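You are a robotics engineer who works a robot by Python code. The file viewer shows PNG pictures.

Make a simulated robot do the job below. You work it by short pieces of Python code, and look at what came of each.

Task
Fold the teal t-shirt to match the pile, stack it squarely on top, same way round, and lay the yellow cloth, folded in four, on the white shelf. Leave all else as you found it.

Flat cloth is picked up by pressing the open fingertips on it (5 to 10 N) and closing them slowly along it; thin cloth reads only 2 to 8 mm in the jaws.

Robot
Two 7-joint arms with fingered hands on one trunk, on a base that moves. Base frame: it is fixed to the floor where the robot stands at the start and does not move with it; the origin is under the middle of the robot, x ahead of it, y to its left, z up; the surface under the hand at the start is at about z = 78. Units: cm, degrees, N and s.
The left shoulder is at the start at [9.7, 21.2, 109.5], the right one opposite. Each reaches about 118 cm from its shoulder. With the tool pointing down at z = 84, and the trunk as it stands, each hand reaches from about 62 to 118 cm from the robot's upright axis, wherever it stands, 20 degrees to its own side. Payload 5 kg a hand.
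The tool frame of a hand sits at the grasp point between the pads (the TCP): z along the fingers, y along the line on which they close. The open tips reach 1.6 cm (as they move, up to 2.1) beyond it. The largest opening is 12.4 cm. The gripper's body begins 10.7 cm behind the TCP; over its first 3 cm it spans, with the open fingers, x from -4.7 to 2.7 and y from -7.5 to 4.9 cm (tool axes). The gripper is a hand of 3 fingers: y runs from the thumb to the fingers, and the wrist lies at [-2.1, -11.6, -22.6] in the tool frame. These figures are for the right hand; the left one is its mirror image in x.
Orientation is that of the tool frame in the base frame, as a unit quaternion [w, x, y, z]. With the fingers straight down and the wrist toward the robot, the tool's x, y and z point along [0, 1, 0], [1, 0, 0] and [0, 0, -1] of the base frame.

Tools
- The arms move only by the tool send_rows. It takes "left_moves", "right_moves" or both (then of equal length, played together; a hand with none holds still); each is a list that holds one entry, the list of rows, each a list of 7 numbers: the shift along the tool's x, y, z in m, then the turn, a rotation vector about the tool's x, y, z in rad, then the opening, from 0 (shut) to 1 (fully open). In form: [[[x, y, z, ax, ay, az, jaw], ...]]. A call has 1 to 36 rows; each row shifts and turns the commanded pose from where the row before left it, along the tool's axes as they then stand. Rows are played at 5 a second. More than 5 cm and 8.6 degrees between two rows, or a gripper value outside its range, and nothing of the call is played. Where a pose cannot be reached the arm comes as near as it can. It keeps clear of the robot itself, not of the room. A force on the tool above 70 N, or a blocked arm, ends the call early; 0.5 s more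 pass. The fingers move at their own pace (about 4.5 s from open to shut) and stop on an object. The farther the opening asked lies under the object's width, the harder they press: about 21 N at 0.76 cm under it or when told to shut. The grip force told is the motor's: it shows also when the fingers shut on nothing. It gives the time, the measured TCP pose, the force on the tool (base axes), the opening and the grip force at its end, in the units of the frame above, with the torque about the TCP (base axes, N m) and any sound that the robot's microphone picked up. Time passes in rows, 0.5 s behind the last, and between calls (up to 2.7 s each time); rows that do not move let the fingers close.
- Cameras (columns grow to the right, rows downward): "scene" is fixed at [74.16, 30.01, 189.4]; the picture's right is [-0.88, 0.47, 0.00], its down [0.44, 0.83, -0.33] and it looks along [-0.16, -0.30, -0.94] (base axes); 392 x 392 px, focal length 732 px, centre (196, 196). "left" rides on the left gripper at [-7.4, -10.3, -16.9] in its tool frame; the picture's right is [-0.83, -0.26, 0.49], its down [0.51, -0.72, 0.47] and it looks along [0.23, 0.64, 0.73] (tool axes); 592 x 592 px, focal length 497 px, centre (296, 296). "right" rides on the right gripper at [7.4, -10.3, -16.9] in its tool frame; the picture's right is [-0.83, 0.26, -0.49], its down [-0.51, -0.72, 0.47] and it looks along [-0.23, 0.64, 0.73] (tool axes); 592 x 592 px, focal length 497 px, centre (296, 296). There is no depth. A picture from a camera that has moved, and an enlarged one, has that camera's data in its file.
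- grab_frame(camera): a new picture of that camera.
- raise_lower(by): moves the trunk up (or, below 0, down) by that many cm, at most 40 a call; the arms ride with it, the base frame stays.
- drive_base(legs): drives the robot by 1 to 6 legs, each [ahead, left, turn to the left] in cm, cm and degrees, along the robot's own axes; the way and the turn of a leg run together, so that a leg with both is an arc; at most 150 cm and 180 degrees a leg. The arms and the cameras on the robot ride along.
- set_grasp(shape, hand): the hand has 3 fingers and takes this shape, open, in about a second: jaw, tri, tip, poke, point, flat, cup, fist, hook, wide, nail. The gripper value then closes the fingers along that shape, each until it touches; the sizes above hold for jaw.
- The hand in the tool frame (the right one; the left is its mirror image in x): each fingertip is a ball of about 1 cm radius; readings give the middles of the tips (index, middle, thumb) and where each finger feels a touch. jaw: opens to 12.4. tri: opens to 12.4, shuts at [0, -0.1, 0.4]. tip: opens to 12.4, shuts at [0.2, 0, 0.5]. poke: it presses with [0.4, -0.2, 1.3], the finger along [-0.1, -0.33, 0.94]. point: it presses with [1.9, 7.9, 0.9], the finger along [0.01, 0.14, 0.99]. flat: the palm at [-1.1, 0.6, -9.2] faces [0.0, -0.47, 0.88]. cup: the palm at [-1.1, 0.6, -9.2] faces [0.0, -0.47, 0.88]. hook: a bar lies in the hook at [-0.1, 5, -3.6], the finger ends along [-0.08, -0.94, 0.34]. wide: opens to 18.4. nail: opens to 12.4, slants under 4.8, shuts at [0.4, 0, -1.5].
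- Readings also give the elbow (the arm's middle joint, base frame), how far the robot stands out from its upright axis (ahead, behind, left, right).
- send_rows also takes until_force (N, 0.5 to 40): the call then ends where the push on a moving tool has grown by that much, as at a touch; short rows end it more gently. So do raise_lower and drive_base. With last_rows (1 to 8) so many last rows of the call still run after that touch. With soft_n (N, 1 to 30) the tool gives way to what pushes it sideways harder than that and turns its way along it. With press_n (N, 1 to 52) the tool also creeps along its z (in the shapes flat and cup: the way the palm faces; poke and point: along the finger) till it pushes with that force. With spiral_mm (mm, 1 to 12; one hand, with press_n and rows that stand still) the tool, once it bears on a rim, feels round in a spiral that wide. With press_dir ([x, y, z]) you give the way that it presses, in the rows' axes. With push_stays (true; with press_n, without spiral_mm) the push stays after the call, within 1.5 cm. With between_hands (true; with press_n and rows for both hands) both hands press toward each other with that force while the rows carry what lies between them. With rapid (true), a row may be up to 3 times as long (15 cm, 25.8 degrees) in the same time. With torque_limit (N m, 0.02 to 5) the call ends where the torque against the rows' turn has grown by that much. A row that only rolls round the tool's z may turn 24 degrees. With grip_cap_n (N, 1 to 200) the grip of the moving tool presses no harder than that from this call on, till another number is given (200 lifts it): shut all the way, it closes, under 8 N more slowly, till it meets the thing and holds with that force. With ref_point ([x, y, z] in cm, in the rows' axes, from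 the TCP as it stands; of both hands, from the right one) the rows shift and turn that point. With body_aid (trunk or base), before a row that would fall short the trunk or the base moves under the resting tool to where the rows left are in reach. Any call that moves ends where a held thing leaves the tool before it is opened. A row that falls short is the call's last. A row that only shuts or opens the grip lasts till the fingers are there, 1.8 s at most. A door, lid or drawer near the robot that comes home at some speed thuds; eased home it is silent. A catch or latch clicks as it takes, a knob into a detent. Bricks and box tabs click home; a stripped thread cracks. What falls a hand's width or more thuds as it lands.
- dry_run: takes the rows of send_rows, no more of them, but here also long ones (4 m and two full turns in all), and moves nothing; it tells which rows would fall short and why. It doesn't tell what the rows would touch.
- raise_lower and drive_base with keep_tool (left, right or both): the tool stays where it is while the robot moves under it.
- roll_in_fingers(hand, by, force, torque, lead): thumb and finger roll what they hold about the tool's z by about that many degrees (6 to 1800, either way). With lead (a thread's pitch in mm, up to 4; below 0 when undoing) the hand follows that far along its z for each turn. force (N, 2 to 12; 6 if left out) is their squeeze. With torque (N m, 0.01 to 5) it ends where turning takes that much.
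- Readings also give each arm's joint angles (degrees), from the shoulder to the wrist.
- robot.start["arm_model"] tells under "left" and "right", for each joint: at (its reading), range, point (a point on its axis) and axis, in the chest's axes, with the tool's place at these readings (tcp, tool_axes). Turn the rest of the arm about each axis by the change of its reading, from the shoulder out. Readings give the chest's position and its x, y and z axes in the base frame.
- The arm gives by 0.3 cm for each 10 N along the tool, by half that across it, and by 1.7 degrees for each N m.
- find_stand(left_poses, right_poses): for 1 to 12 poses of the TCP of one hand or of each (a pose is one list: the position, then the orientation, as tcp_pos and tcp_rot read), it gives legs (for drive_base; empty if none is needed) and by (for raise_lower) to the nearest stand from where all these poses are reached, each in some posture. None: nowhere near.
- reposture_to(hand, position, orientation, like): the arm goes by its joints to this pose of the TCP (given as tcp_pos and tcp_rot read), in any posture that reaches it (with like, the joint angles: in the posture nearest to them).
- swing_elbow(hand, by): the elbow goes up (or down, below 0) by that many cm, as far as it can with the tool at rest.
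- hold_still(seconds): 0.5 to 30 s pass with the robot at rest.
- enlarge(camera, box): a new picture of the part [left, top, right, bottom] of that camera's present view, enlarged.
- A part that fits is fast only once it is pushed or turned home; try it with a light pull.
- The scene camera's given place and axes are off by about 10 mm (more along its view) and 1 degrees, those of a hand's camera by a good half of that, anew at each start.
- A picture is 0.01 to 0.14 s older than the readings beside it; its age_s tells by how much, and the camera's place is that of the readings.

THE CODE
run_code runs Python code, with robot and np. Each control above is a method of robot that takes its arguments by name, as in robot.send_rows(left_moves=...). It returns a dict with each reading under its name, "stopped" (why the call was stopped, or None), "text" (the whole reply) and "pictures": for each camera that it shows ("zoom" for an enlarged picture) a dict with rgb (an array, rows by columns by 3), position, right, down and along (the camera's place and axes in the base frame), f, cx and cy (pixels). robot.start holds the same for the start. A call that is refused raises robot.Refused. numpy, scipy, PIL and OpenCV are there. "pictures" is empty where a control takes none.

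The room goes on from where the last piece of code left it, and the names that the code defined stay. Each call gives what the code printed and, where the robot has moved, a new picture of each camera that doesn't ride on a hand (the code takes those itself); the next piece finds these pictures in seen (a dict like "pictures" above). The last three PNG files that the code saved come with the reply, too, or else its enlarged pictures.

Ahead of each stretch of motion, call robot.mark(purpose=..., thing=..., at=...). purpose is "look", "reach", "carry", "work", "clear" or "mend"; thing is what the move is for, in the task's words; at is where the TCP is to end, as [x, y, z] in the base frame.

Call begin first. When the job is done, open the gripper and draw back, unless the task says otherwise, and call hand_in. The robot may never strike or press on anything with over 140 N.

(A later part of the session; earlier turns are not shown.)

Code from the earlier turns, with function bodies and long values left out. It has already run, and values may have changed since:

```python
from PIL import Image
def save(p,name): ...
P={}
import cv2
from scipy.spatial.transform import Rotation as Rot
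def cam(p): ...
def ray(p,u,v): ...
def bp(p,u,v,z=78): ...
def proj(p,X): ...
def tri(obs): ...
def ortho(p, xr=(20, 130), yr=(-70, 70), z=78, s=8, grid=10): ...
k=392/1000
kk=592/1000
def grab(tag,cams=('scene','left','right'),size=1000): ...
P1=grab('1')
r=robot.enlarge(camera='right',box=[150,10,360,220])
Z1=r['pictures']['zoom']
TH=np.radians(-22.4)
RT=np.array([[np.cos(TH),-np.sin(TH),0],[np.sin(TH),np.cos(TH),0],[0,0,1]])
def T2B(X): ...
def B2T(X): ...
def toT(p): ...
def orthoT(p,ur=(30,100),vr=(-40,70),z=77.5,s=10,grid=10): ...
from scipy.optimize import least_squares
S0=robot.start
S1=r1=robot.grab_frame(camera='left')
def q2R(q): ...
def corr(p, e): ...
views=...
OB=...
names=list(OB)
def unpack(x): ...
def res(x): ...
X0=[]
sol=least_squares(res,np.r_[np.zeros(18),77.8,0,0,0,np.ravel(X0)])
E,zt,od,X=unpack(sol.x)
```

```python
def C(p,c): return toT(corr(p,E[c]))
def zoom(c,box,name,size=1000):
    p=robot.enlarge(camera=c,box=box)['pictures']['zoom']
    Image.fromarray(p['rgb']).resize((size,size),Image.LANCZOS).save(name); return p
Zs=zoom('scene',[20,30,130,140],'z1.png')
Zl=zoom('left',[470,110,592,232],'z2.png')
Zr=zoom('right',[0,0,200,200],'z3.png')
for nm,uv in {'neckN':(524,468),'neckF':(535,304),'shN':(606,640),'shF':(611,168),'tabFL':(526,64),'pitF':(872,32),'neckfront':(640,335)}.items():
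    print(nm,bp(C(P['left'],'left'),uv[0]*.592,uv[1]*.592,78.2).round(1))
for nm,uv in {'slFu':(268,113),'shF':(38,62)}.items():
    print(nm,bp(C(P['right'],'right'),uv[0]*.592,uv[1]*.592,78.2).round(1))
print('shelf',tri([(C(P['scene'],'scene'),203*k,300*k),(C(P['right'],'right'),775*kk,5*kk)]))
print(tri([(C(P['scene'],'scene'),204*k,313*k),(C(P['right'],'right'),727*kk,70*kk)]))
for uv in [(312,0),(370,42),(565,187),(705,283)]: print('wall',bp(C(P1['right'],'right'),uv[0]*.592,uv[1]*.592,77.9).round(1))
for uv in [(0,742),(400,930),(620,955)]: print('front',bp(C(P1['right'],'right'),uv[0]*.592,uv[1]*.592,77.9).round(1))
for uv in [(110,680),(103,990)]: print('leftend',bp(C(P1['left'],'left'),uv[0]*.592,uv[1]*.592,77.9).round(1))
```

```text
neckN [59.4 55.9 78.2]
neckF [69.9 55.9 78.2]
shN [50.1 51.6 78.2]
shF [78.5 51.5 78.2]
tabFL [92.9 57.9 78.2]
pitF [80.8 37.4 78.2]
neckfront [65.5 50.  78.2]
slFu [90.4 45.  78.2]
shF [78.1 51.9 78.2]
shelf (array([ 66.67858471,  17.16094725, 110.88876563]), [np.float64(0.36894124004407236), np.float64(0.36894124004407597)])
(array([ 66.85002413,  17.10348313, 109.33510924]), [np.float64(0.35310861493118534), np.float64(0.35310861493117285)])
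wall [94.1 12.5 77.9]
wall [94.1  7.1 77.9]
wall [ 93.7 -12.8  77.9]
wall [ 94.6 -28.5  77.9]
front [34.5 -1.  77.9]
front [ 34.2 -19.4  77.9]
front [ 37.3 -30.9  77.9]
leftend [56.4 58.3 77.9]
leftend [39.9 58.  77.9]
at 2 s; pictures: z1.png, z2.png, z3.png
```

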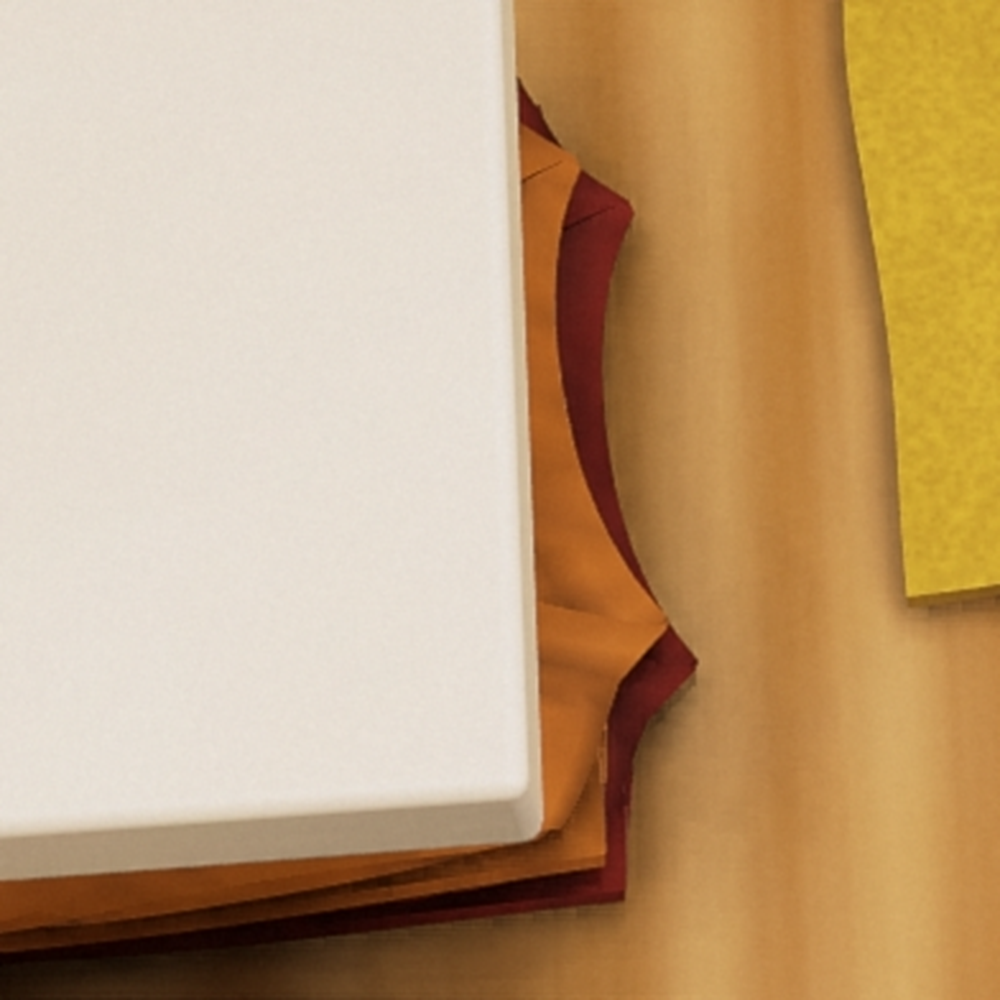

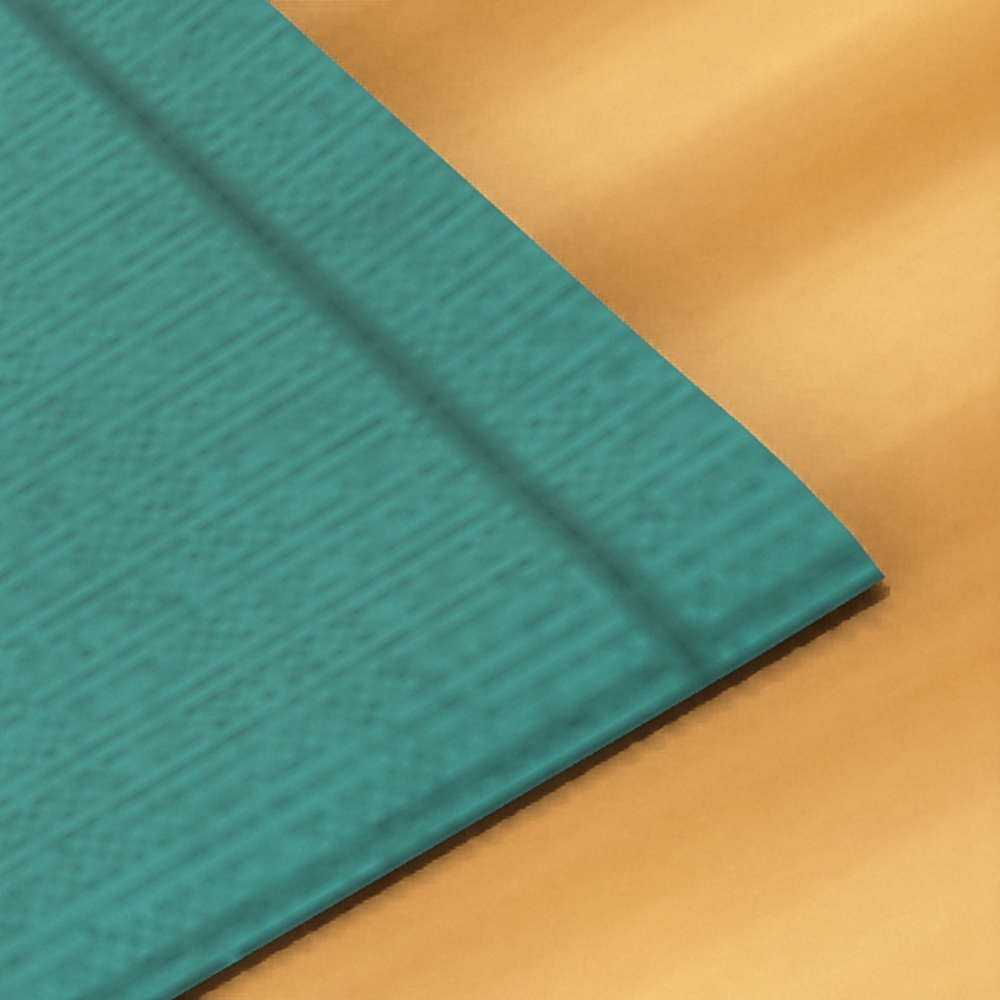

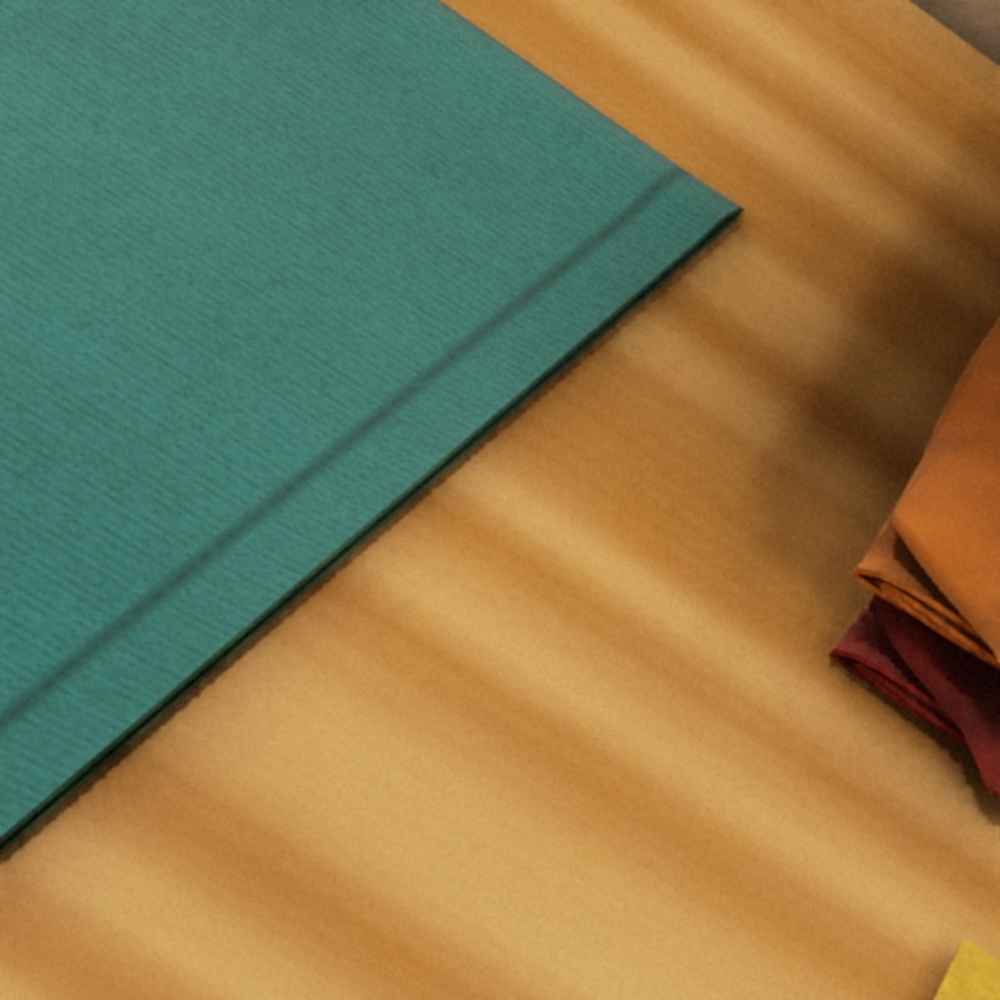

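```python
a=C(Zs,'scene'); b=C(Z1,'right')
for nm,(s_,r_) in {'oL':((669,624),(310,747)),'oR':((581,168),(771,1001)),'rL':((697,662),(272,833)),'rR':((634,211),(719,1094)),'rCorner':((626,899),(91,681)),'oCorner':((606,864),(120,588))}.items():
    X_,e_=tri([(a,s_[0]*.392,s_[1]*.392),(b,r_[0]*.5,r_[1]*.5)]); print(nm,X_.round(1),np.round(e_,2))
for z in (80.5,81.5,82.5):
    print(z,{nm:bp(b,uv[0]*.5,uv[1]*.5,z)[:2].round(1).tolist() for nm,uv in {'FL':(397,86),'FR':(1030,487),'NL':(162,530),'NR':(968,987),'star':(722,372),'oL':(310,747),'oR':(771,1001)}.items()})
Image.fromarray(ortho(b,(60,100),(-25,15),81.5,25,5)).save('o_p.png')
```

```text
oL [67.9 -0.8 80.6] [0.14 0.14]
oR [ 69.2 -10.6  80.6] [0.22 0.22]
rL [67.6 -0.9 78.7] [0.1 0.1]
rR [ 68.4 -10.8  78.5] [0.19 0.19]
rCorner [69.2  3.5 78. ] [0.1 0.1]
oCorner [69.3  3.7 80.1] [0.15 0.15]
80.5 {'FL': [89.5, 6.1], 'FR': [91.9, -11.2], 'NL': [71.1, 3.6], 'NR': [73.5, -14.4], 'star': [87.8, -3.4], 'oL': [68.2, -0.8], 'oR': [69.5, -10.8]}
81.5 {'FL': [87.7, 5.8], 'FR': [90.1, -11.0], 'NL': [69.9, 3.4], 'NR': [72.2, -14.2], 'star': [86.0, -3.5], 'oL': [67.0, -1.0], 'oR': [68.3, -10.6]}
82.5 {'FL': [85.9, 5.5], 'FR': [88.2, -10.8], 'NL': [68.6, 3.2], 'NR': [70.8, -13.9], 'star': [84.3, -3.5], 'oL': [65.8, -1.1], 'oR': [67.1, -10.4]}
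at 2 s; pictures: o_p.png
```

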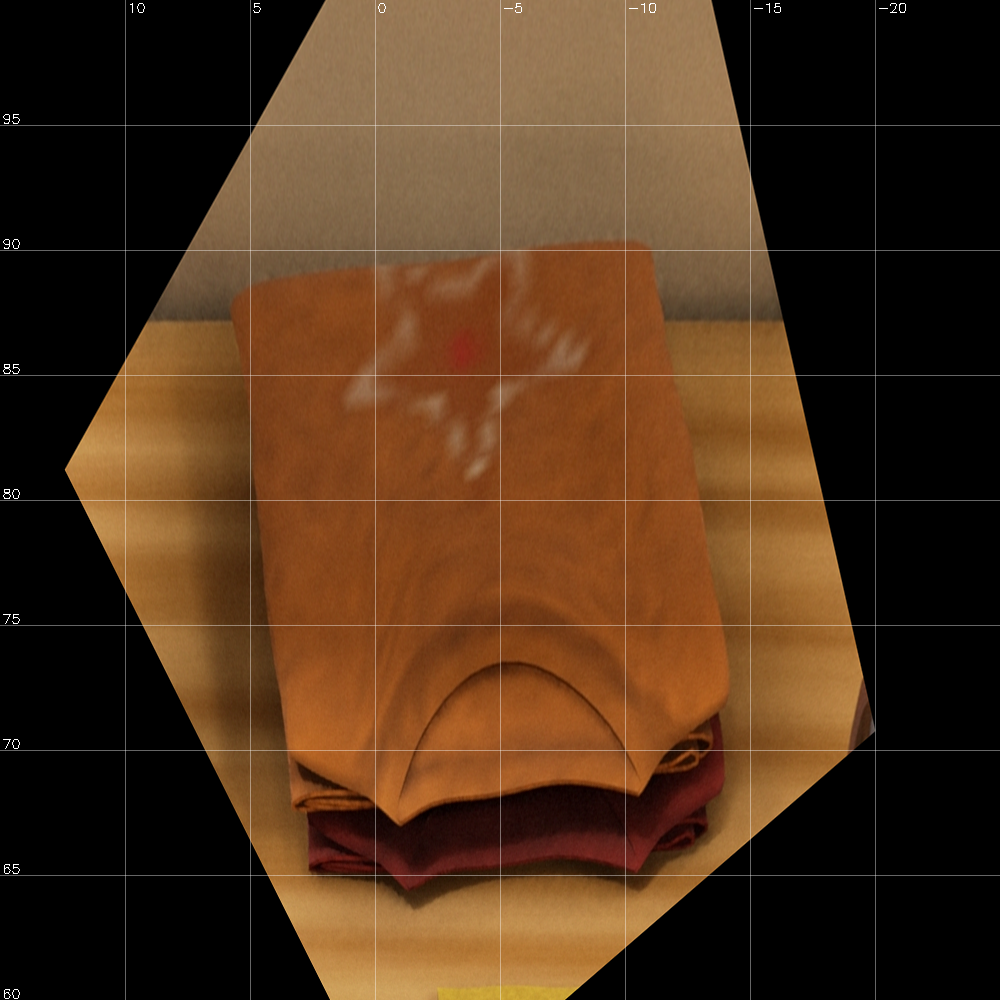

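```python
AM=robot.start['arm_model']
ST=dict(robot.start)
def fk_chest(h,q):
    m=AM[h]; R=np.eye(3); t=np.zeros(3); pts=[]
    for i in range(7):
        p=np.array(m['point'][i]); a=np.array(m['axis'][i]); a=a/np.linalg.norm(a)
        pts.append(R@p+t)
        Ri=Rot.from_rotvec(a*np.radians(q[i]-m['at'][i])).as_matrix()
        t=t+R@(p-Ri@p); R=R@Ri
    return R@np.array(m['tcp'])+t,R@np.array(m['tool_axes']).T,np.array(pts)
def fk(h,q,cp,cR):
    p,R,pts=fk_chest(h,q); return cR@p+cp,cR@R,pts@cR.T+cp
cp0=np.array(S0['chest position']); cR0=np.array(S0['chest axes']).T
for h in('left','right'):
    p,R,pts=fk(h,S0[h+'_joint angles'],cp0,cR0); print(p.round(2),S0[h+'_tcp_pos'],R.round(2).tolist(),pts.round(1).tolist())
R_DOWN=np.array([[0,1,0],[1,0,0],[0,0,-1.]])
def ori(yaw=0,tilt=0,roll=0):
    # table frame; yaw about z, tilt>0: fingers point forward (away from wrist side); roll about heading
    return Rot.from_euler('z',yaw,degrees=True).as_matrix()@Rot.from_euler('x',roll,degrees=True).as_matrix()@Rot.from_euler('y',-tilt,degrees=True).as_matrix()@R_DOWN
def ik(h,p,R,cp,cR,q0):
    lo,hi=np.array(AM[h]['range']).T; q0=np.clip(q0,lo+2.1,hi-2.1)
    def f(q):
        pp,RR,_=fk(h,q,cp,cR)
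        return np.r_[pp-p,np.degrees(Rot.from_matrix(RR@R.T).as_rotvec())*.5,(q-q0)*.004]
    s=least_squares(f,q0,bounds=(lo+2,hi-2))
    return s.x,np.linalg.norm(s.fun[:3]),np.linalg.norm(s.fun[3:6])*2
def chestT(U0,V0,yaw=0,dz=0):
    Rz=Rot.from_euler('z',yaw,degrees=True).as_matrix()
    return Rz@(cp0+[0,0,dz])+[U0,V0,0],Rz@cR0
for U0 in(-23,-30):
  cp,cR=chestT(U0,28)
  for h,V in(('left',51),('right',14)):
    q=np.array(S0[h+'_joint angles'])
    for (U,z,t) in[(56,79.5,0),(48,95,10),(38,107,25),(31,108,30),(42,100,20),(55,90,8),(69,80,0),(40,79.5,0)]:
        q,e1,e2=ik(h,np.array([U,V,z]),ori(0,t),cp,cR,q)
        print(U0,h,(U,z,t),q.round(0),round(e1,1),round(e2,1),fk(h,q,cp,cR)[2][3].round(0))
```

```text
[60.77 29.24 89.87] [60.76, 29.22, 89.87] [[-0.0, 1.0, -0.01], [1.0, 0.0, 0.01], [0.01, -0.01, -1.0]] [[9.7, 12.8, 109.5], [9.7, 21.2, 109.5], [14.0, 32.7, 102.1], [27.3, 59.3, 86.2], [36.5, 51.4, 94.4], [49.3, 31.2, 112.5], [52.6, 31.3, 108.1]]
[ 58.03 -13.79  99.93] [58.02, -13.84, 99.88] [[-0.01, 1.0, -0.0], [1.0, 0.01, -0.0], [-0.0, -0.0, -1.0]] [[9.7, -12.8, 109.5], [9.7, -21.2, 109.5], [18.6, -32.3, 107.7], [42.0, -56.4, 105.2], [45.8, -43.7, 111.3], [46.5, -15.9, 122.5], [49.8, -15.9, 118.1]]
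-23 left (56, 79.5, 0) [ 75.  38. -30. 111.  34. -91.  36.] 0.0 0.0 [14. 77. 81.]
-23 left (48, 95, 10) [  79.   42.  -23.  129.   38. -102.   41.] 0.0 0.0 [14. 80. 85.]
-23 left (38, 107, 25) [  88.   47.  -17.  142.   44. -109.   48.] 1.7 2.8 [15. 83. 92.]
-23 left (31, 108, 30) [  96.   53.  -18.  142.   58. -109.   53.] 6.2 10.6 [14. 87. 98.]
-23 left (42, 100, 20) [ 82.  54. -26. 141.  40. -98.  53.] 0.0 0.0 [10. 87. 91.]
-23 left (55, 90, 8) [ 84.  45. -34. 118.  38. -91.  43.] 0.0 0.0 [15. 82. 88.]
-23 left (69, 80, 0) [ 89.  34. -40.  88.  37. -81.  32.] 0.0 0.0 [21. 74. 87.]
-23 left (40, 79.5, 0) [ 68.  55. -34. 134.  39. -92.  53.] 0.0 0.0 [ 5. 87. 86.]
-23 right (56, 79.5, 0) [102.  45. -69. 111.  43. -81.  61.] 0.0 0.0 [ 20. -25.  96.]
-23 right (48, 95, 10) [110.  50. -63. 128.  46. -92.  68.] 0.0 0.0 [ 19. -28. 102.]
-23 right (38, 107, 25) [ 119.   52.  -56.  142.   48. -103.   73.] 1.6 2.6 [ 19. -29. 108.]
-23 right (31, 108, 30) [ 123.   47.  -53.  142.   57. -112.   75.] 6.1 10.4 [ 21. -26. 110.]
-23 right (42, 100, 20) [111.  53. -60. 141.  41. -97.  73.] 0.0 0.0 [ 17. -30. 103.]
-23 right (55, 90, 8) [106.  47. -65. 118.  42. -85.  63.] 0.0 0.0 [ 20. -26.  99.]
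-23 right (69, 80, 0) [105.  36. -68.  88.  45. -74.  49.] 0.0 0.0 [ 25. -18.  97.]
-23 right (40, 79.5, 0) [ 96.  53. -68. 134.  40. -90.  73.] 0.0 0.0 [ 14. -30.  95.]
-30 left (56, 79.5, 0) [ 80.  34. -32.  99.  33. -88.  31.] 0.0 0.0 [11. 74. 83.]
-30 left (48, 95, 10) [ 83.  39. -26. 118.  35. -98.  37.] 0.0 0.0 [10. 78. 86.]
-30 left (38, 107, 25) [  86.   43.  -18.  137.   36. -104.   42.] 0.0 0.0 [ 9. 81. 89.]
-30 left (31, 108, 30) [  88.   48.  -17.  142.   43. -106.   47.] 2.7 4.2 [ 8. 84. 92.]
-30 left (42, 100, 20) [ 82.  45. -24. 131.  35. -97.  44.] 0.0 0.0 [ 7. 82. 88.]
-30 left (55, 90, 8) [ 86.  37. -31. 107.  34. -90.  35.] 0.0 0.0 [12. 77. 87.]
-30 left (69, 80, 0) [ 93.  26. -37.  73.  33. -78.  23.] 0.0 0.0 [18. 68. 88.]
-30 left (40, 79.5, 0) [ 69.  45. -29. 124.  36. -94.  43.] 0.0 0.0 [ 1. 82. 82.]
-30 right (56, 79.5, 0) [104.  41. -69.  99.  45. -77.  56.] 0.0 0.0 [ 16. -22.  97.]
-30 right (48, 95, 10) [111.  47. -64. 118.  45. -87.  62.] 0.0 0.0 [ 14. -26. 102.]
-30 right (38, 107, 25) [116.  52. -59. 137.  42. -96.  70.] 0.0 0.0 [ 12. -29. 106.]
-30 right (31, 108, 30) [ 119.   51.  -56.  142.   45. -102.   73.] 2.6 4.0 [ 12. -29. 108.]
-30 right (42, 100, 20) [111.  51. -62. 131.  39. -91.  68.] 0.0 0.0 [ 12. -28. 103.]
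-30 right (55, 90, 8) [108.  43. -66. 106.  43. -81.  58.] 0.0 0.0 [ 16. -23. 100.]
-30 right (69, 80, 0) [108.  29. -68.  73.  47. -70.  42.] 0.0 0.0 [ 21. -14.  98.]
-30 right (40, 79.5, 0) [ 98.  50. -68. 124.  41. -86.  68.] 0.0 0.0 [ 10. -28.  95.]
at 2 s; pictures: none, as the robot has not moved
```

```python
from scipy.spatial.transform import Slerp
from scipy.interpolate import PchipInterpolator
def upd(r):
    for k_,v in r.items():
        if k_ not in('pictures','text'): ST[k_]=v
    return r
def pose(h): return B2T(ST[h+'_tcp_pos']),RT.T@q2R(ST[h+'_tcp_rot'])
def base():
    x,y,a=ST['robot x, y, heading']; return np.r_[B2T([x,y,0])[:2],a-np.degrees(TH)]
def chest(): return B2T(ST['chest position']),RT.T@np.array(ST['chest axes']).T
def show(r=None):
    if r is not None:
        upd(r); print('t',r.get('t'),'stopped:',r.get('stopped'))
        for l in r['text'].split('\n'):
            if not any(l.startswith(s) for s in('t:','left_','right_','trunk','robot x','stands','chest')): print('  >',l)
    for h in('left','right'):
        p,R=pose(h); print(h,'p',p.round(2),'z',R[:,2].round(2),'y',R[:,1].round(2),'F',B2T(ST[h+'_contact_force']).round(1),'open',ST[h+'_opening'],'grip',ST[h+'_grasp_force'],'elb',B2T(ST[h+'_elbow']).round(0))
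        print('    q',ST[h+'_joint angles'],'tips',ST[h+'_fingertips'],{k_:v for k_,v in (r or {}).items() if k_.startswith(h) and 'touch' in k_})
    print('base',base().round(1),'chest',chest()[0].round(1))
JAW={'left':1.0,'right':1.0}
def sample(h,wps,n,ease=True,start=None):
    # wps: list of (t in 0..1, pos, R); smooth path through them, n rows
    p0,R0=start if start is not None else pose(h)
    ts=[0]+[w[0] for w in wps]; ps=[p0]+[np.array(w[1],float) for w in wps]; Rs=[R0]+[w[2] for w in wps]
    s=np.linspace(0,1,n+1)
    if ease: s=0.5*s+0.5*(3*s**2-2*s**3)
    pp=PchipInterpolator(ts,np.array(ps))(s); RR=Slerp(ts,Rot.from_matrix(np.array(Rs)))(np.clip(s,0,1)).as_matrix()
    return list(zip(pp,RR))
def rows(path,jaw):
    n=len(path)-1; jaw=np.broadcast_to(jaw,n); out=[]
    for (pa,Ra),(pb,Rb),j in zip(path[:-1],path[1:],jaw):
        out.append([float(x) for x in np.r_[Ra.T@(pb-pa)/100,Rot.from_matrix(Ra.T@Rb).as_rotvec(),j]])
    a=np.array(out); assert np.linalg.norm(a[:,:3],axis=1).max()<=.0499 and np.degrees(np.linalg.norm(a[:,3:6],axis=1).max())<=8.59,(np.linalg.norm(a[:,:3],axis=1).max(),np.degrees(np.linalg.norm(a[:,3:6],axis=1).max()))
    return out
def send(L=None,R=None,dry=False,**kw):
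    a={}
    if L is not None: a['left_moves']=[L]
    if R is not None: a['right_moves']=[R]
    if dry:
        r=robot.dry_run(**a); print('DRY:',r['text']); return r
    if L is not None: JAW['left']=L[-1][6]
    if R is not None: JAW['right']=R[-1][6]
    r=robot.send_rows(**a,**kw); show(r); return r
def mark(purpose,thing,at): robot.mark(purpose=purpose,thing=thing,at=[float(x) for x in T2B(at).round(1)])
upd(r if 'left_tcp_pos' in r else {})
mark('reach','teal t-shirt',[56,14.2,81.8])
r=robot.drive_base(legs=[[-11,26.8,0]]); show(r)
n=18
Lp=sample('left',[(1,[56,51,82.0],ori())],n); Rp=sample('right',[(1,[56,14.3,82.0],ori())],n)
Lr=rows(Lp,0.38); Rr=rows(Rp,0.38)
send(Lr,Rr,dry=True)
P2=grab('2',('left','right'))
```

```text
t 5.1 stopped: None
left p [26.83 57.03 89.88] z [-0.  0. -1.] y [ 1. -0. -0.] F [-0.3  0.1  0.2] open 12.39 grip 0.0 elb [-7. 87. 86.]
    q [65.8, 53.7, -12.5, 136.5, 50.9, -103.4, 43.6] tips [[-0.81, 7.04, 0.44], [1.65, 7.24, 0.45], [0.01, -7.23, 0.2]] {}
right p [24.01 14.02 99.91] z [-0.   -0.01 -1.  ] y [ 1.  0. -0.] F [-0.1  0.1  0.3] open 12.36 grip 0.1 elb [  8. -29. 105.]
    q [114.6, 50.9, -56.0, 138.6, 66.2, -106.5, 74.9] tips [[0.96, 7.13, 0.37], [-1.61, 7.15, 0.43], [0.01, -7.25, 0.15]] {}
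base [-33.8  27.8   0.1] chest [-25.9  27.9 110.7]
DRY: every row is in reach
left fingertips at the last pose, as now bent (base frame): [[77.4, 22.2, 81.6], [78.4, 24.5, 81.5], [64.5, 28.5, 81.8]]
right fingertips at the last pose, as now bent (base frame): [[64.2, -10.1, 81.6], [63.3, -12.4, 81.5], [50.6, -5.5, 81.8]]
at 5 s; pictures: scene, left_2.png, right_2.png
```

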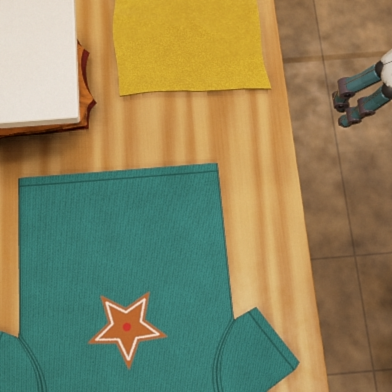

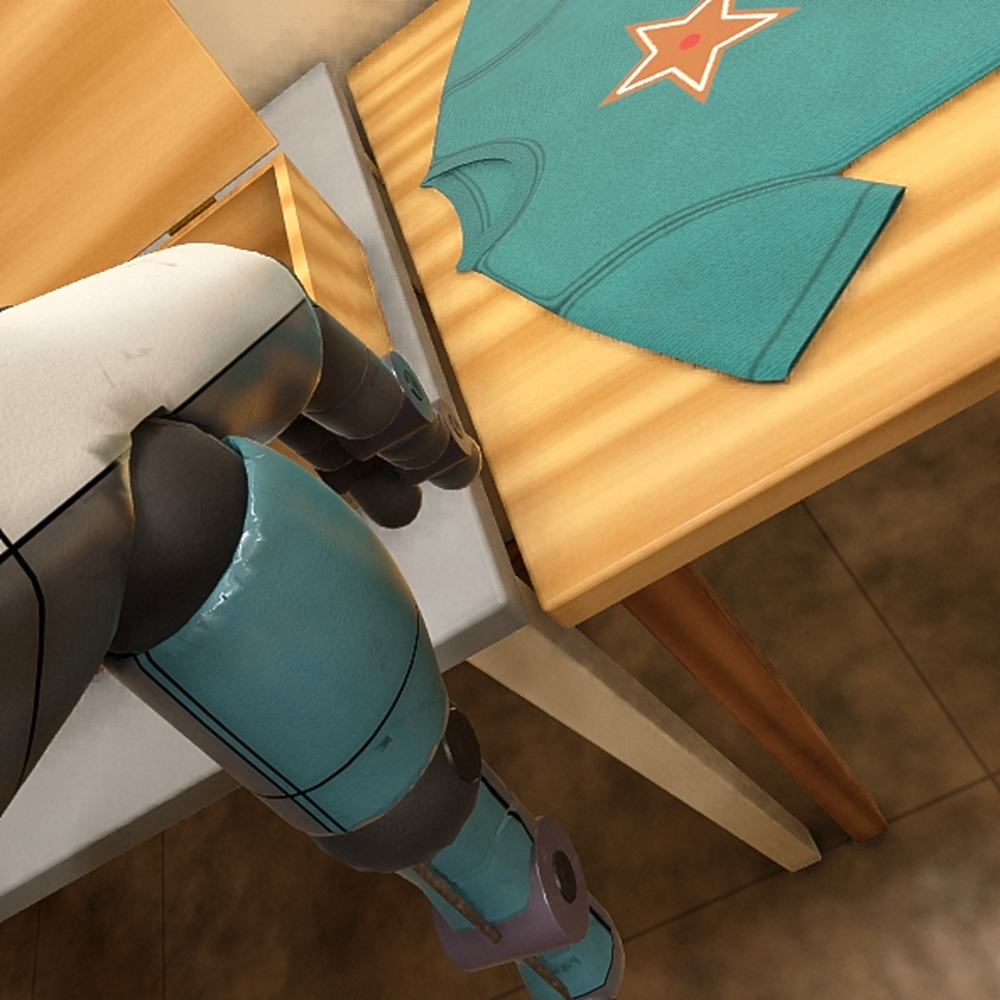

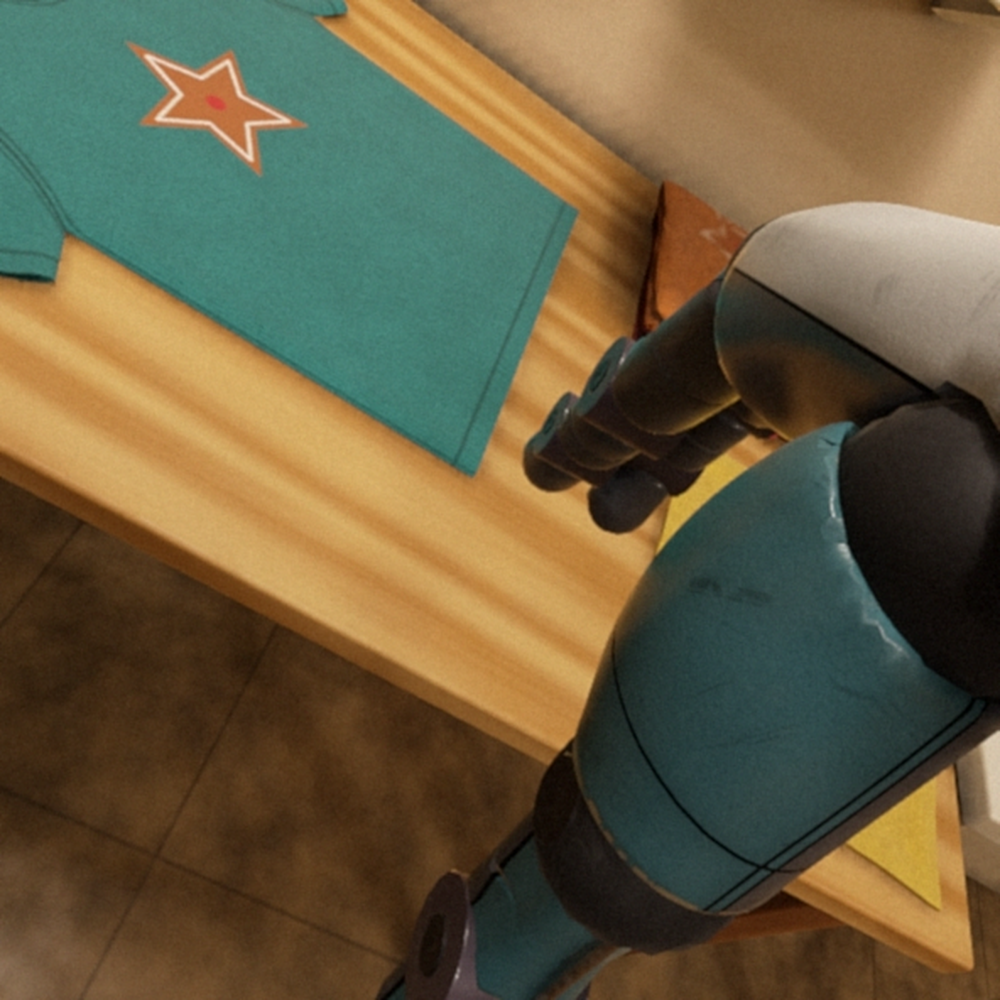

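```python
views.update({'l2':('left',P2['left']),'r2':('right',P2['right'])})
for n_,d in {'T0':{'l2':(598,106),'r2':(125,42)},'T4':{'l2':(704,104),'r2':(140,125)},'T3':{'l2':(797,7),'r2':(260,177)},'T2':{'r2':(306,126)},'T1':{'r2':(233,50)},'C':{'l2':(690,41),'r2':(215,103)},
  'hemF':{'r2':(579,211)},'hemN':{'r2':(474,476)},'slNl':{'l2':(907,187),'r2':(54,279)},'slNu':{'l2':(786,381)},'pitF':{'r2':(317,17)}}.items(): OB[n_].update(d)
OB['neckN']={'l0':(524,468),'l2':(454,269)}; OB['neckF']={'l0':(535,304),'l2':(420,186)}
OB['pitN']={'s':(597,814),'l2':(836,175),'r2':(66,235)}
names=list(OB)
def unpack(x): return {'scene':x[0:6],'left':x[6:12],'right':x[12:18]},x[18],x[19:25].reshape(2,3),x[25:].reshape(-1,3)
def res(x):
    E,zt,od,X=unpack(x); out=[]
    for n,Xp in zip(names,X):
        for v,uv in OB[n].items():
            c,p=views[v]; q=corr(p,E[c]); Xq=Xp
            if v[-1] in'12':
                o=od[int(v[-1])-1]; Xq=Rot.from_rotvec([0,0,o[2]]).apply(Xp)+[o[0],o[1],0]
            sc=p['rgb'].shape[0]/1000
            out+=list((proj(q,Xq)[0]/sc-np.array(uv))/2.5)
        out.append((Xp[2]-zt+(0.2 if n[0]=='y' else 0))/0.2)
    for c,(a,b) in {'scene':(0.8,0.8),'left':(0.4,0.45),'right':(0.4,0.45)}.items():
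        out+=list(E[c][:3]/a)+list(np.degrees(E[c][3:])/b)
    for o in od: out+=[o[0]/.2,o[1]/.2,np.degrees(o[2])/.15]
    out+=[(zt-78.3)/1.0]
    return np.array(out)
X0=[]
for n_ in names:
    v,uv=list(OB[n_].items())[0]; p=views[v][1]; sc=p['rgb'].shape[0]/1000; X0.append(bp(p,uv[0]*sc,uv[1]*sc,77.8))
sol=least_squares(res,np.r_[np.zeros(18),77.8,np.zeros(6),np.ravel(X0)])
E,zt,od,X=unpack(sol.x); print(sol.cost,zt,od.round(3))
for c in E: print(c,E[c][:3].round(2),np.degrees(E[c][3:]).round(2))
for n_,x in zip(names,X): print(n_,B2T(x).round(2))
def T(obs):
    X_,e_=tri([(C(p,c),u*p['rgb'].shape[0]/1000,v*p['rgb'].shape[0]/1000) for p,c,u,v in obs]); return X_.round(1),np.round(e_,2)
def B(p,c,u,v,z=78.2): s_=p['rgb'].shape[0]/1000; return bp(C(p,c),u*s_,v*s_,z).round(1)
print('box',T([(P['left'],'left',343,283),(P2['left'],'left',283,155)]))
print('grey corner',T([(P['left'],'left',500,47),(P2['left'],'left',325,62)]))
print('table corner',B(P2['left'],'left',546,610,77.9),'right corner',B(P2['right'],'right',965,958,77.9),'yellow NR',B(P2['right'],'right',939,909,78))
print('pile FL',tri([(C(Z1,'right'),397*.5,86*.5),(C(P2['right'],'right'),666*.592,181*.592)]))
Zb=zoom('right',[400,0,592,192],'z1.png')
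o,w=ray(C(P2['right'],'right'),935*.592,10*.592); print([ (o+w*(U-o[0])/w[0]).round(1) for U in(70,80,90,93.5)])
```

```text
24.17901083527295 78.13987952081611 [[ 0.035 -0.052 -0.001]
 [-0.105  0.11   0.002]]
scene [ 0.39  0.15 -1.12] [-0.01  0.35 -0.54]
left [-0.13  0.26 -1.02] [0.4  0.3  0.04]
right [-0.19 -0.21  1.26] [ 0.09 -0.06  0.5 ]
T0 [64.74 43.73 78.21]
T1 [70.64 39.36 78.26]
T2 [68.42 32.24 78.17]
T3 [61.03 32.28 78.14]
T4 [58.71 39.35 78.17]
C [64.75 37.42 78.16]
hemF [80.98 11.49 78.01]
hemN [48.28 11.57 78.11]
pitF [81.25 37.38 78.04]
slNl [44.62 36.06 78.28]
slNu [39.13 44.95 78.04]
slFl [84.79 35.97 78.2 ]
yNL [37.67 -1.45 77.92]
yFL [63.82 -2.15 78.05]
neckN [59.5  56.09 78.12]
neckF [70.03 56.04 78.11]
pitN [48.13 37.51 77.98]
box (array([65.6, 61.1, 87.2]), array([0.1, 0.1]))
grey corner (array([94.4, 59.4, 79.3]), array([0.11, 0.11]))
table corner [35.  58.5 77.9] right corner [ 35.3 -30.   77.9] yellow NR [ 37.4 -27.8  78. ]
pile FL (array([88.15470223,  5.88678016, 81.29701721]), [np.float64(0.01627269920880981), np.float64(0.01627269920882056)])
[array([ 70. ,   4.4, 106.6]), array([ 80. ,   1.3, 104.9]), array([ 90. ,  -1.7, 103.3]), array([ 93.5,  -2.8, 102.7])]
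at 5 s; pictures: z1.png
```

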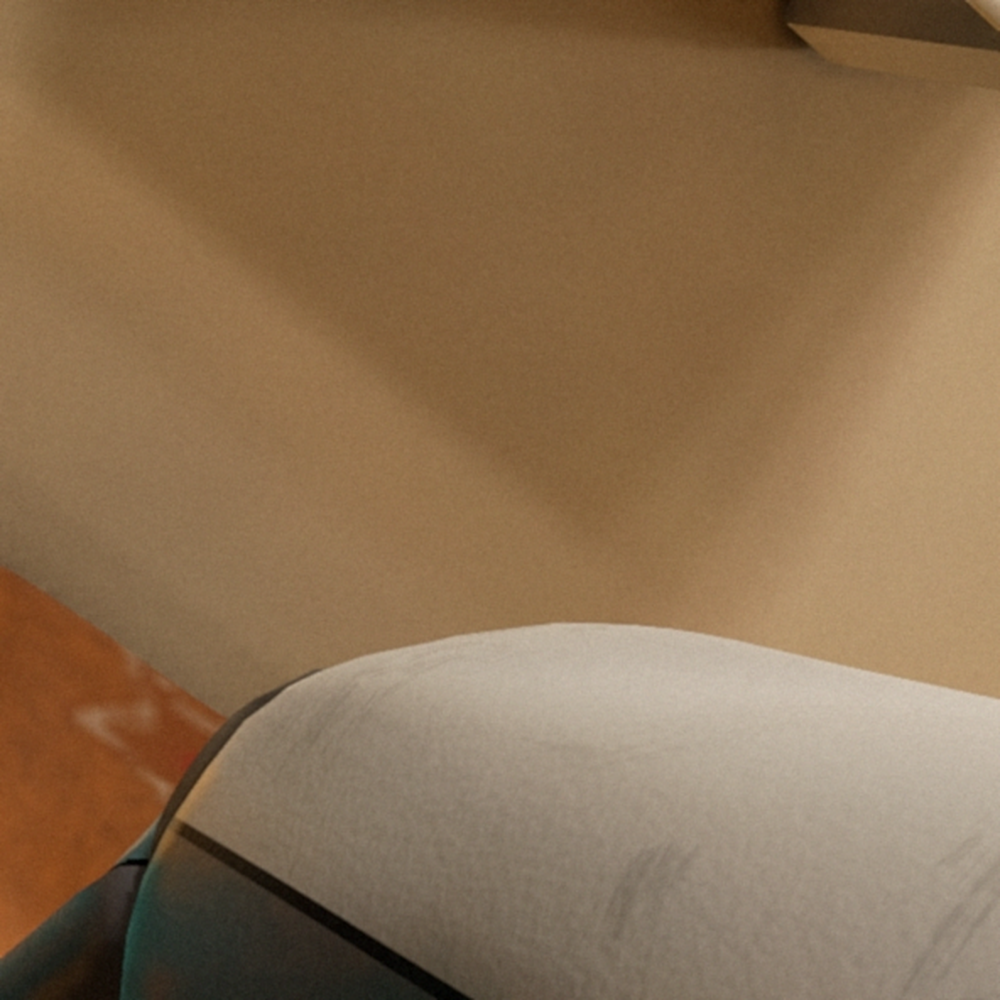

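```python
mark('reach','teal t-shirt',[56.1,14.3,82])
n=18
Lp=sample('left',[(.6,[45,53,87.5],ori()),(1,[56.1,51,82.0],ori())],n); Rp=sample('right',[(.6,[45,14.2,90],ori()),(1,[56.1,14.3,82.0],ori())],n)
r=send(rows(Lp,0.38),rows(Rp,0.38))
P3=grab('3',('left','right'))
```

```text
t 9.3 stopped: None
  > left joints allow a turn about the tool's z of: [140.0, -60.0]
  > right joints allow a turn about the tool's z of: [150.0, -150.0]
left p [56.05 50.92 82.01] z [-0.  0. -1.] y [ 1. -0. -0.] F [-0.2  0.2  0.2] open 4.68 grip 0.1 elb [10. 73. 86.]
    q [86.2, 32.2, -33.6, 92.2, 34.1, -86.8, 29.2] tips [[-0.72, 3.39, 0.55], [1.5, 3.33, 0.5], [0.05, -3.4, 0.44]] {}
right p [56.08 14.19 82.04] z [ 0.  0. -1.] y [ 1. -0.  0.] F [-0.3  0.1  0.1] open 4.71 grip 0.0 elb [ 14. -19.  98.]
    q [107.0, 36.9, -68.7, 91.8, 46.5, -76.4, 51.9] tips [[0.84, 3.38, 0.52], [-1.53, 3.28, 0.5], [0.0, -3.54, 0.44]] {}
base [-33.8  27.7   0.1] chest [-25.9  27.8 110.7]
at 9 s; pictures: scene, left_3.png, right_3.png
```

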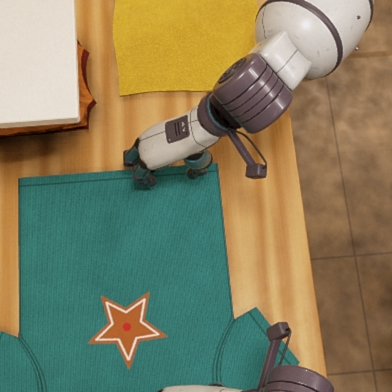

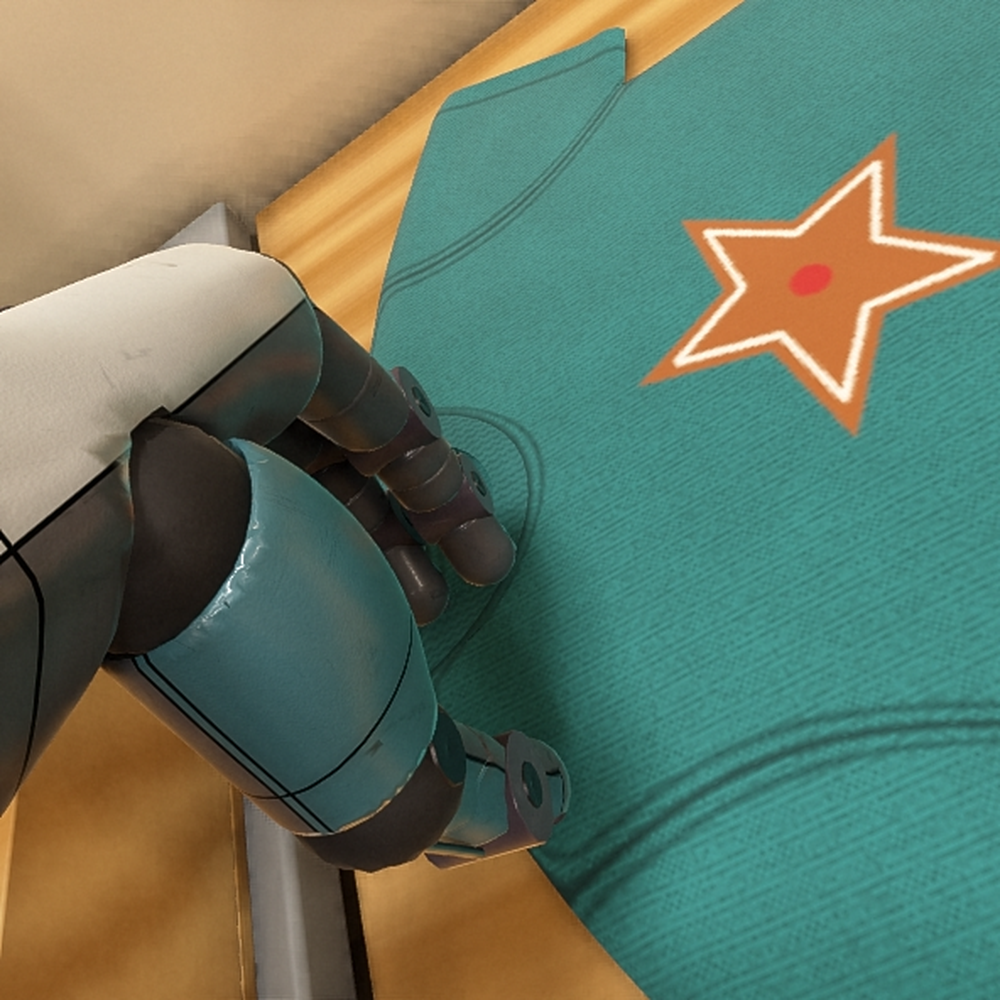

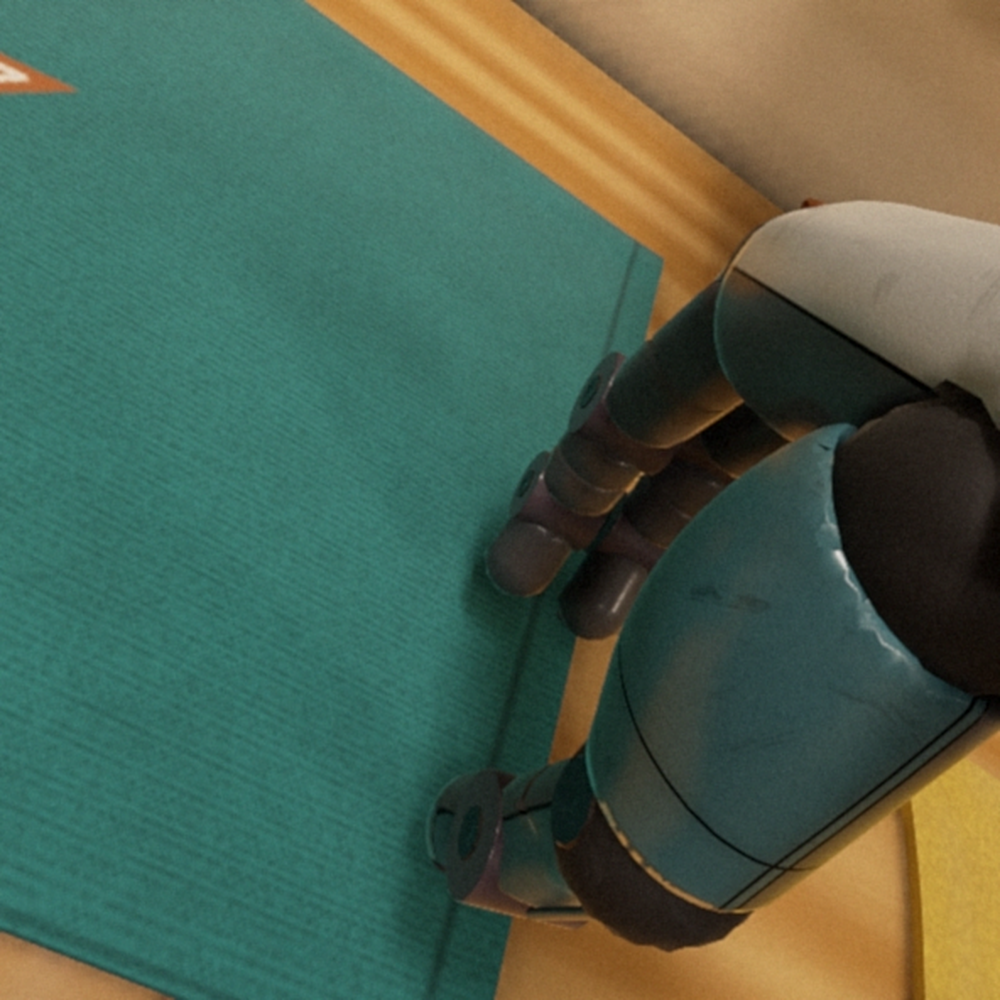

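```python
def tipsT(h):
    p,R=pose(h); return np.array(ST[h+'_fingertips'])@R.T+p
def overlay(p,c,pts,name,size=1000,col=(255,0,0)):
    im=np.array(Image.fromarray(p['rgb']).resize((size,size),Image.LANCZOS)); s_=size/p['rgb'].shape[0]
    for X_ in pts:
        uv=proj(C(p,c),X_)[0]*s_; cv2.circle(im,(int(uv[0]),int(uv[1])),5,col,-1)
    Image.fromarray(im).save(name)
for h in('left','right'):
    t=tipsT(h); g=t.copy(); g[:,2]=78.15; print(h,t.round(1))
    overlay(P3[h],h,list(t)+list(g)+[B2T(x) for x in X],h+'_ov.png')
print(B(P3['right'],'right',500,990),B(P3['right'],'right',575,645),B(P3['right'],'right',663,260),B(P3['right'],'right',0,932),B(P3['right'],'right',178,999))
print(B(P3['left'],'left',573,910),B(P3['left'],'left',535,852),B(P3['left'],'left',811,280))
```

```text
left [[59.4 50.2 81.4]
 [59.4 52.4 81.5]
 [52.6 51.  81.6]]
right [[59.5 15.  81.5]
 [59.4 12.7 81.5]
 [52.5 14.2 81.6]]
[50.9 11.3 78.2] [60.5 11.4 78.2] [82.3 11.6 78.2] [48.5 21.7 78.2] [48.5 18.1 78.2]
[50.8 52.1 78.2] [52.5 52.6 78.2] [64.9 37.7 78.2]
at 9 s; pictures: left_ov.png, right_ov.png
```

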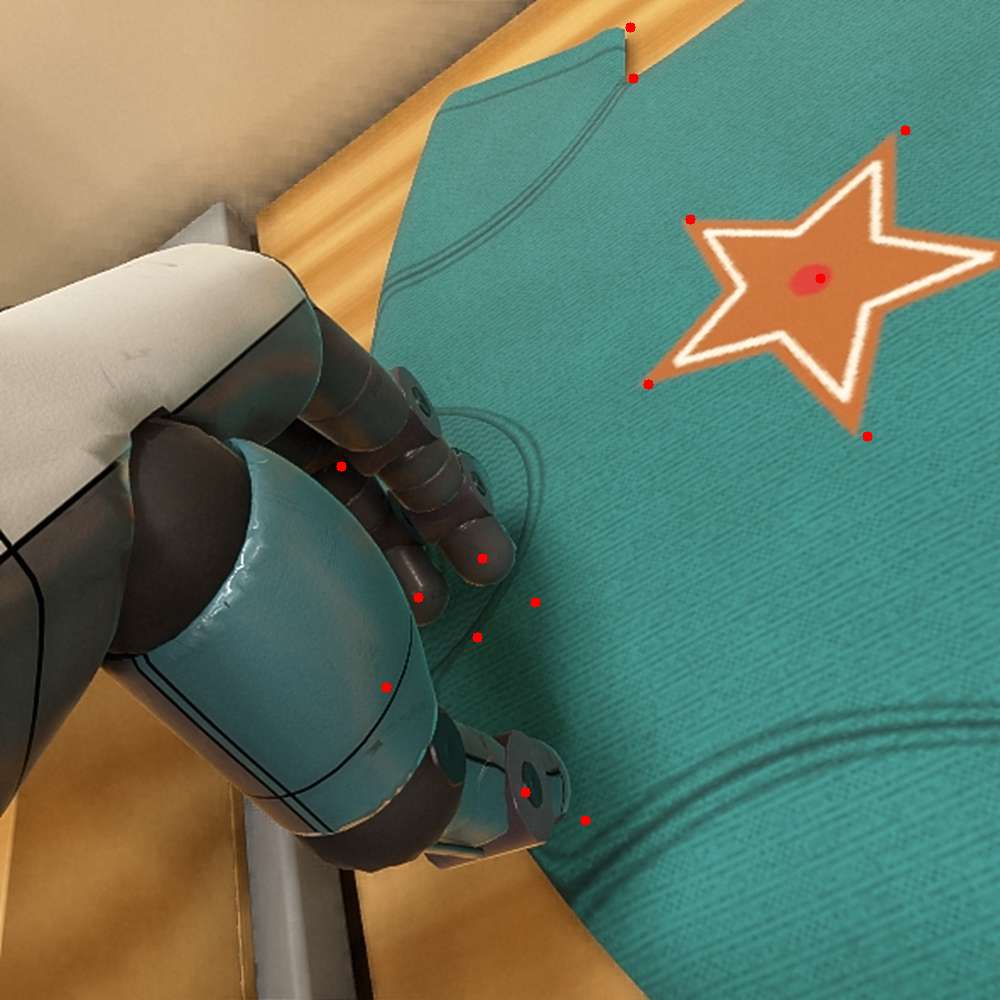

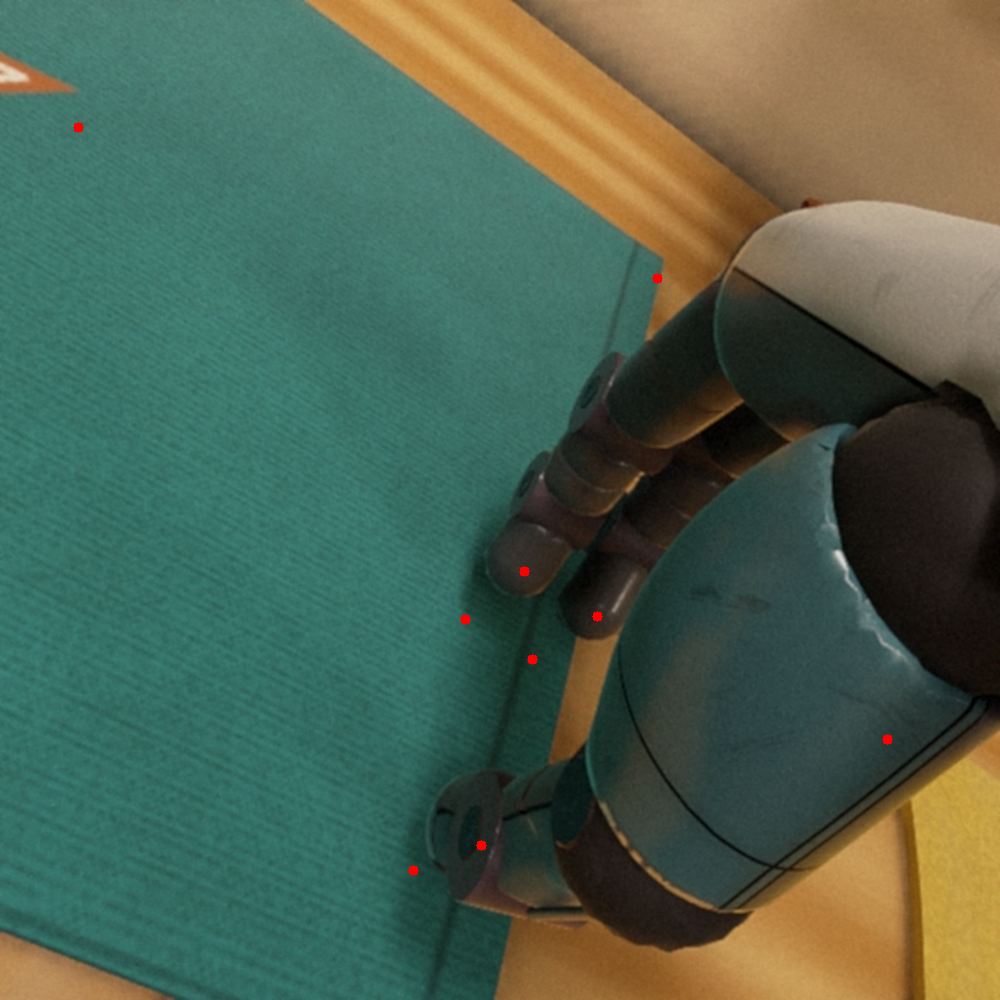

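```python
mark('reach','teal t-shirt',[56.1,14.3,79.5])
rr=[[0,0,.005,0,0,0,.38]]*2+[[0,0,0,0,0,0,.38]]*6
r=send(rr,rr,press_n=8)
```

```text
t 11.4 stopped: None
  > left joints allow a turn about the tool's z of: [140.0, -60.0]
  > right joints allow a turn about the tool's z of: [150.0, -150.0]
left p [56.02 50.85 79.43] z [-0.  0. -1.] y [ 1. -0. -0.] F [-0.2  0.5  7.9] open 4.83 grip 0.1 elb [ 9. 73. 84.]
    q [84.3, 32.0, -33.8, 91.6, 33.1, -84.6, 29.2] tips [[-0.77, 3.22, 0.35], [1.5, 3.33, 0.5], [0.05, -3.4, 0.44]] {}
right p [56.11 14.19 80.26] z [ 0.  0. -1.] y [ 1. -0.  0.] F [-0.  -0.2  6.6] open 4.71 grip 0.0 elb [ 14. -19.  97.]
    q [105.5, 36.8, -68.8, 91.5, 45.2, -75.1, 52.2] tips [[0.95, 3.27, 0.54], [-1.53, 3.28, 0.5], [-0.01, -3.46, 0.28]] {}
base [-33.8  27.7   0.1] chest [-26.   27.8 110.7]
at 11 s; pictures: scene
```

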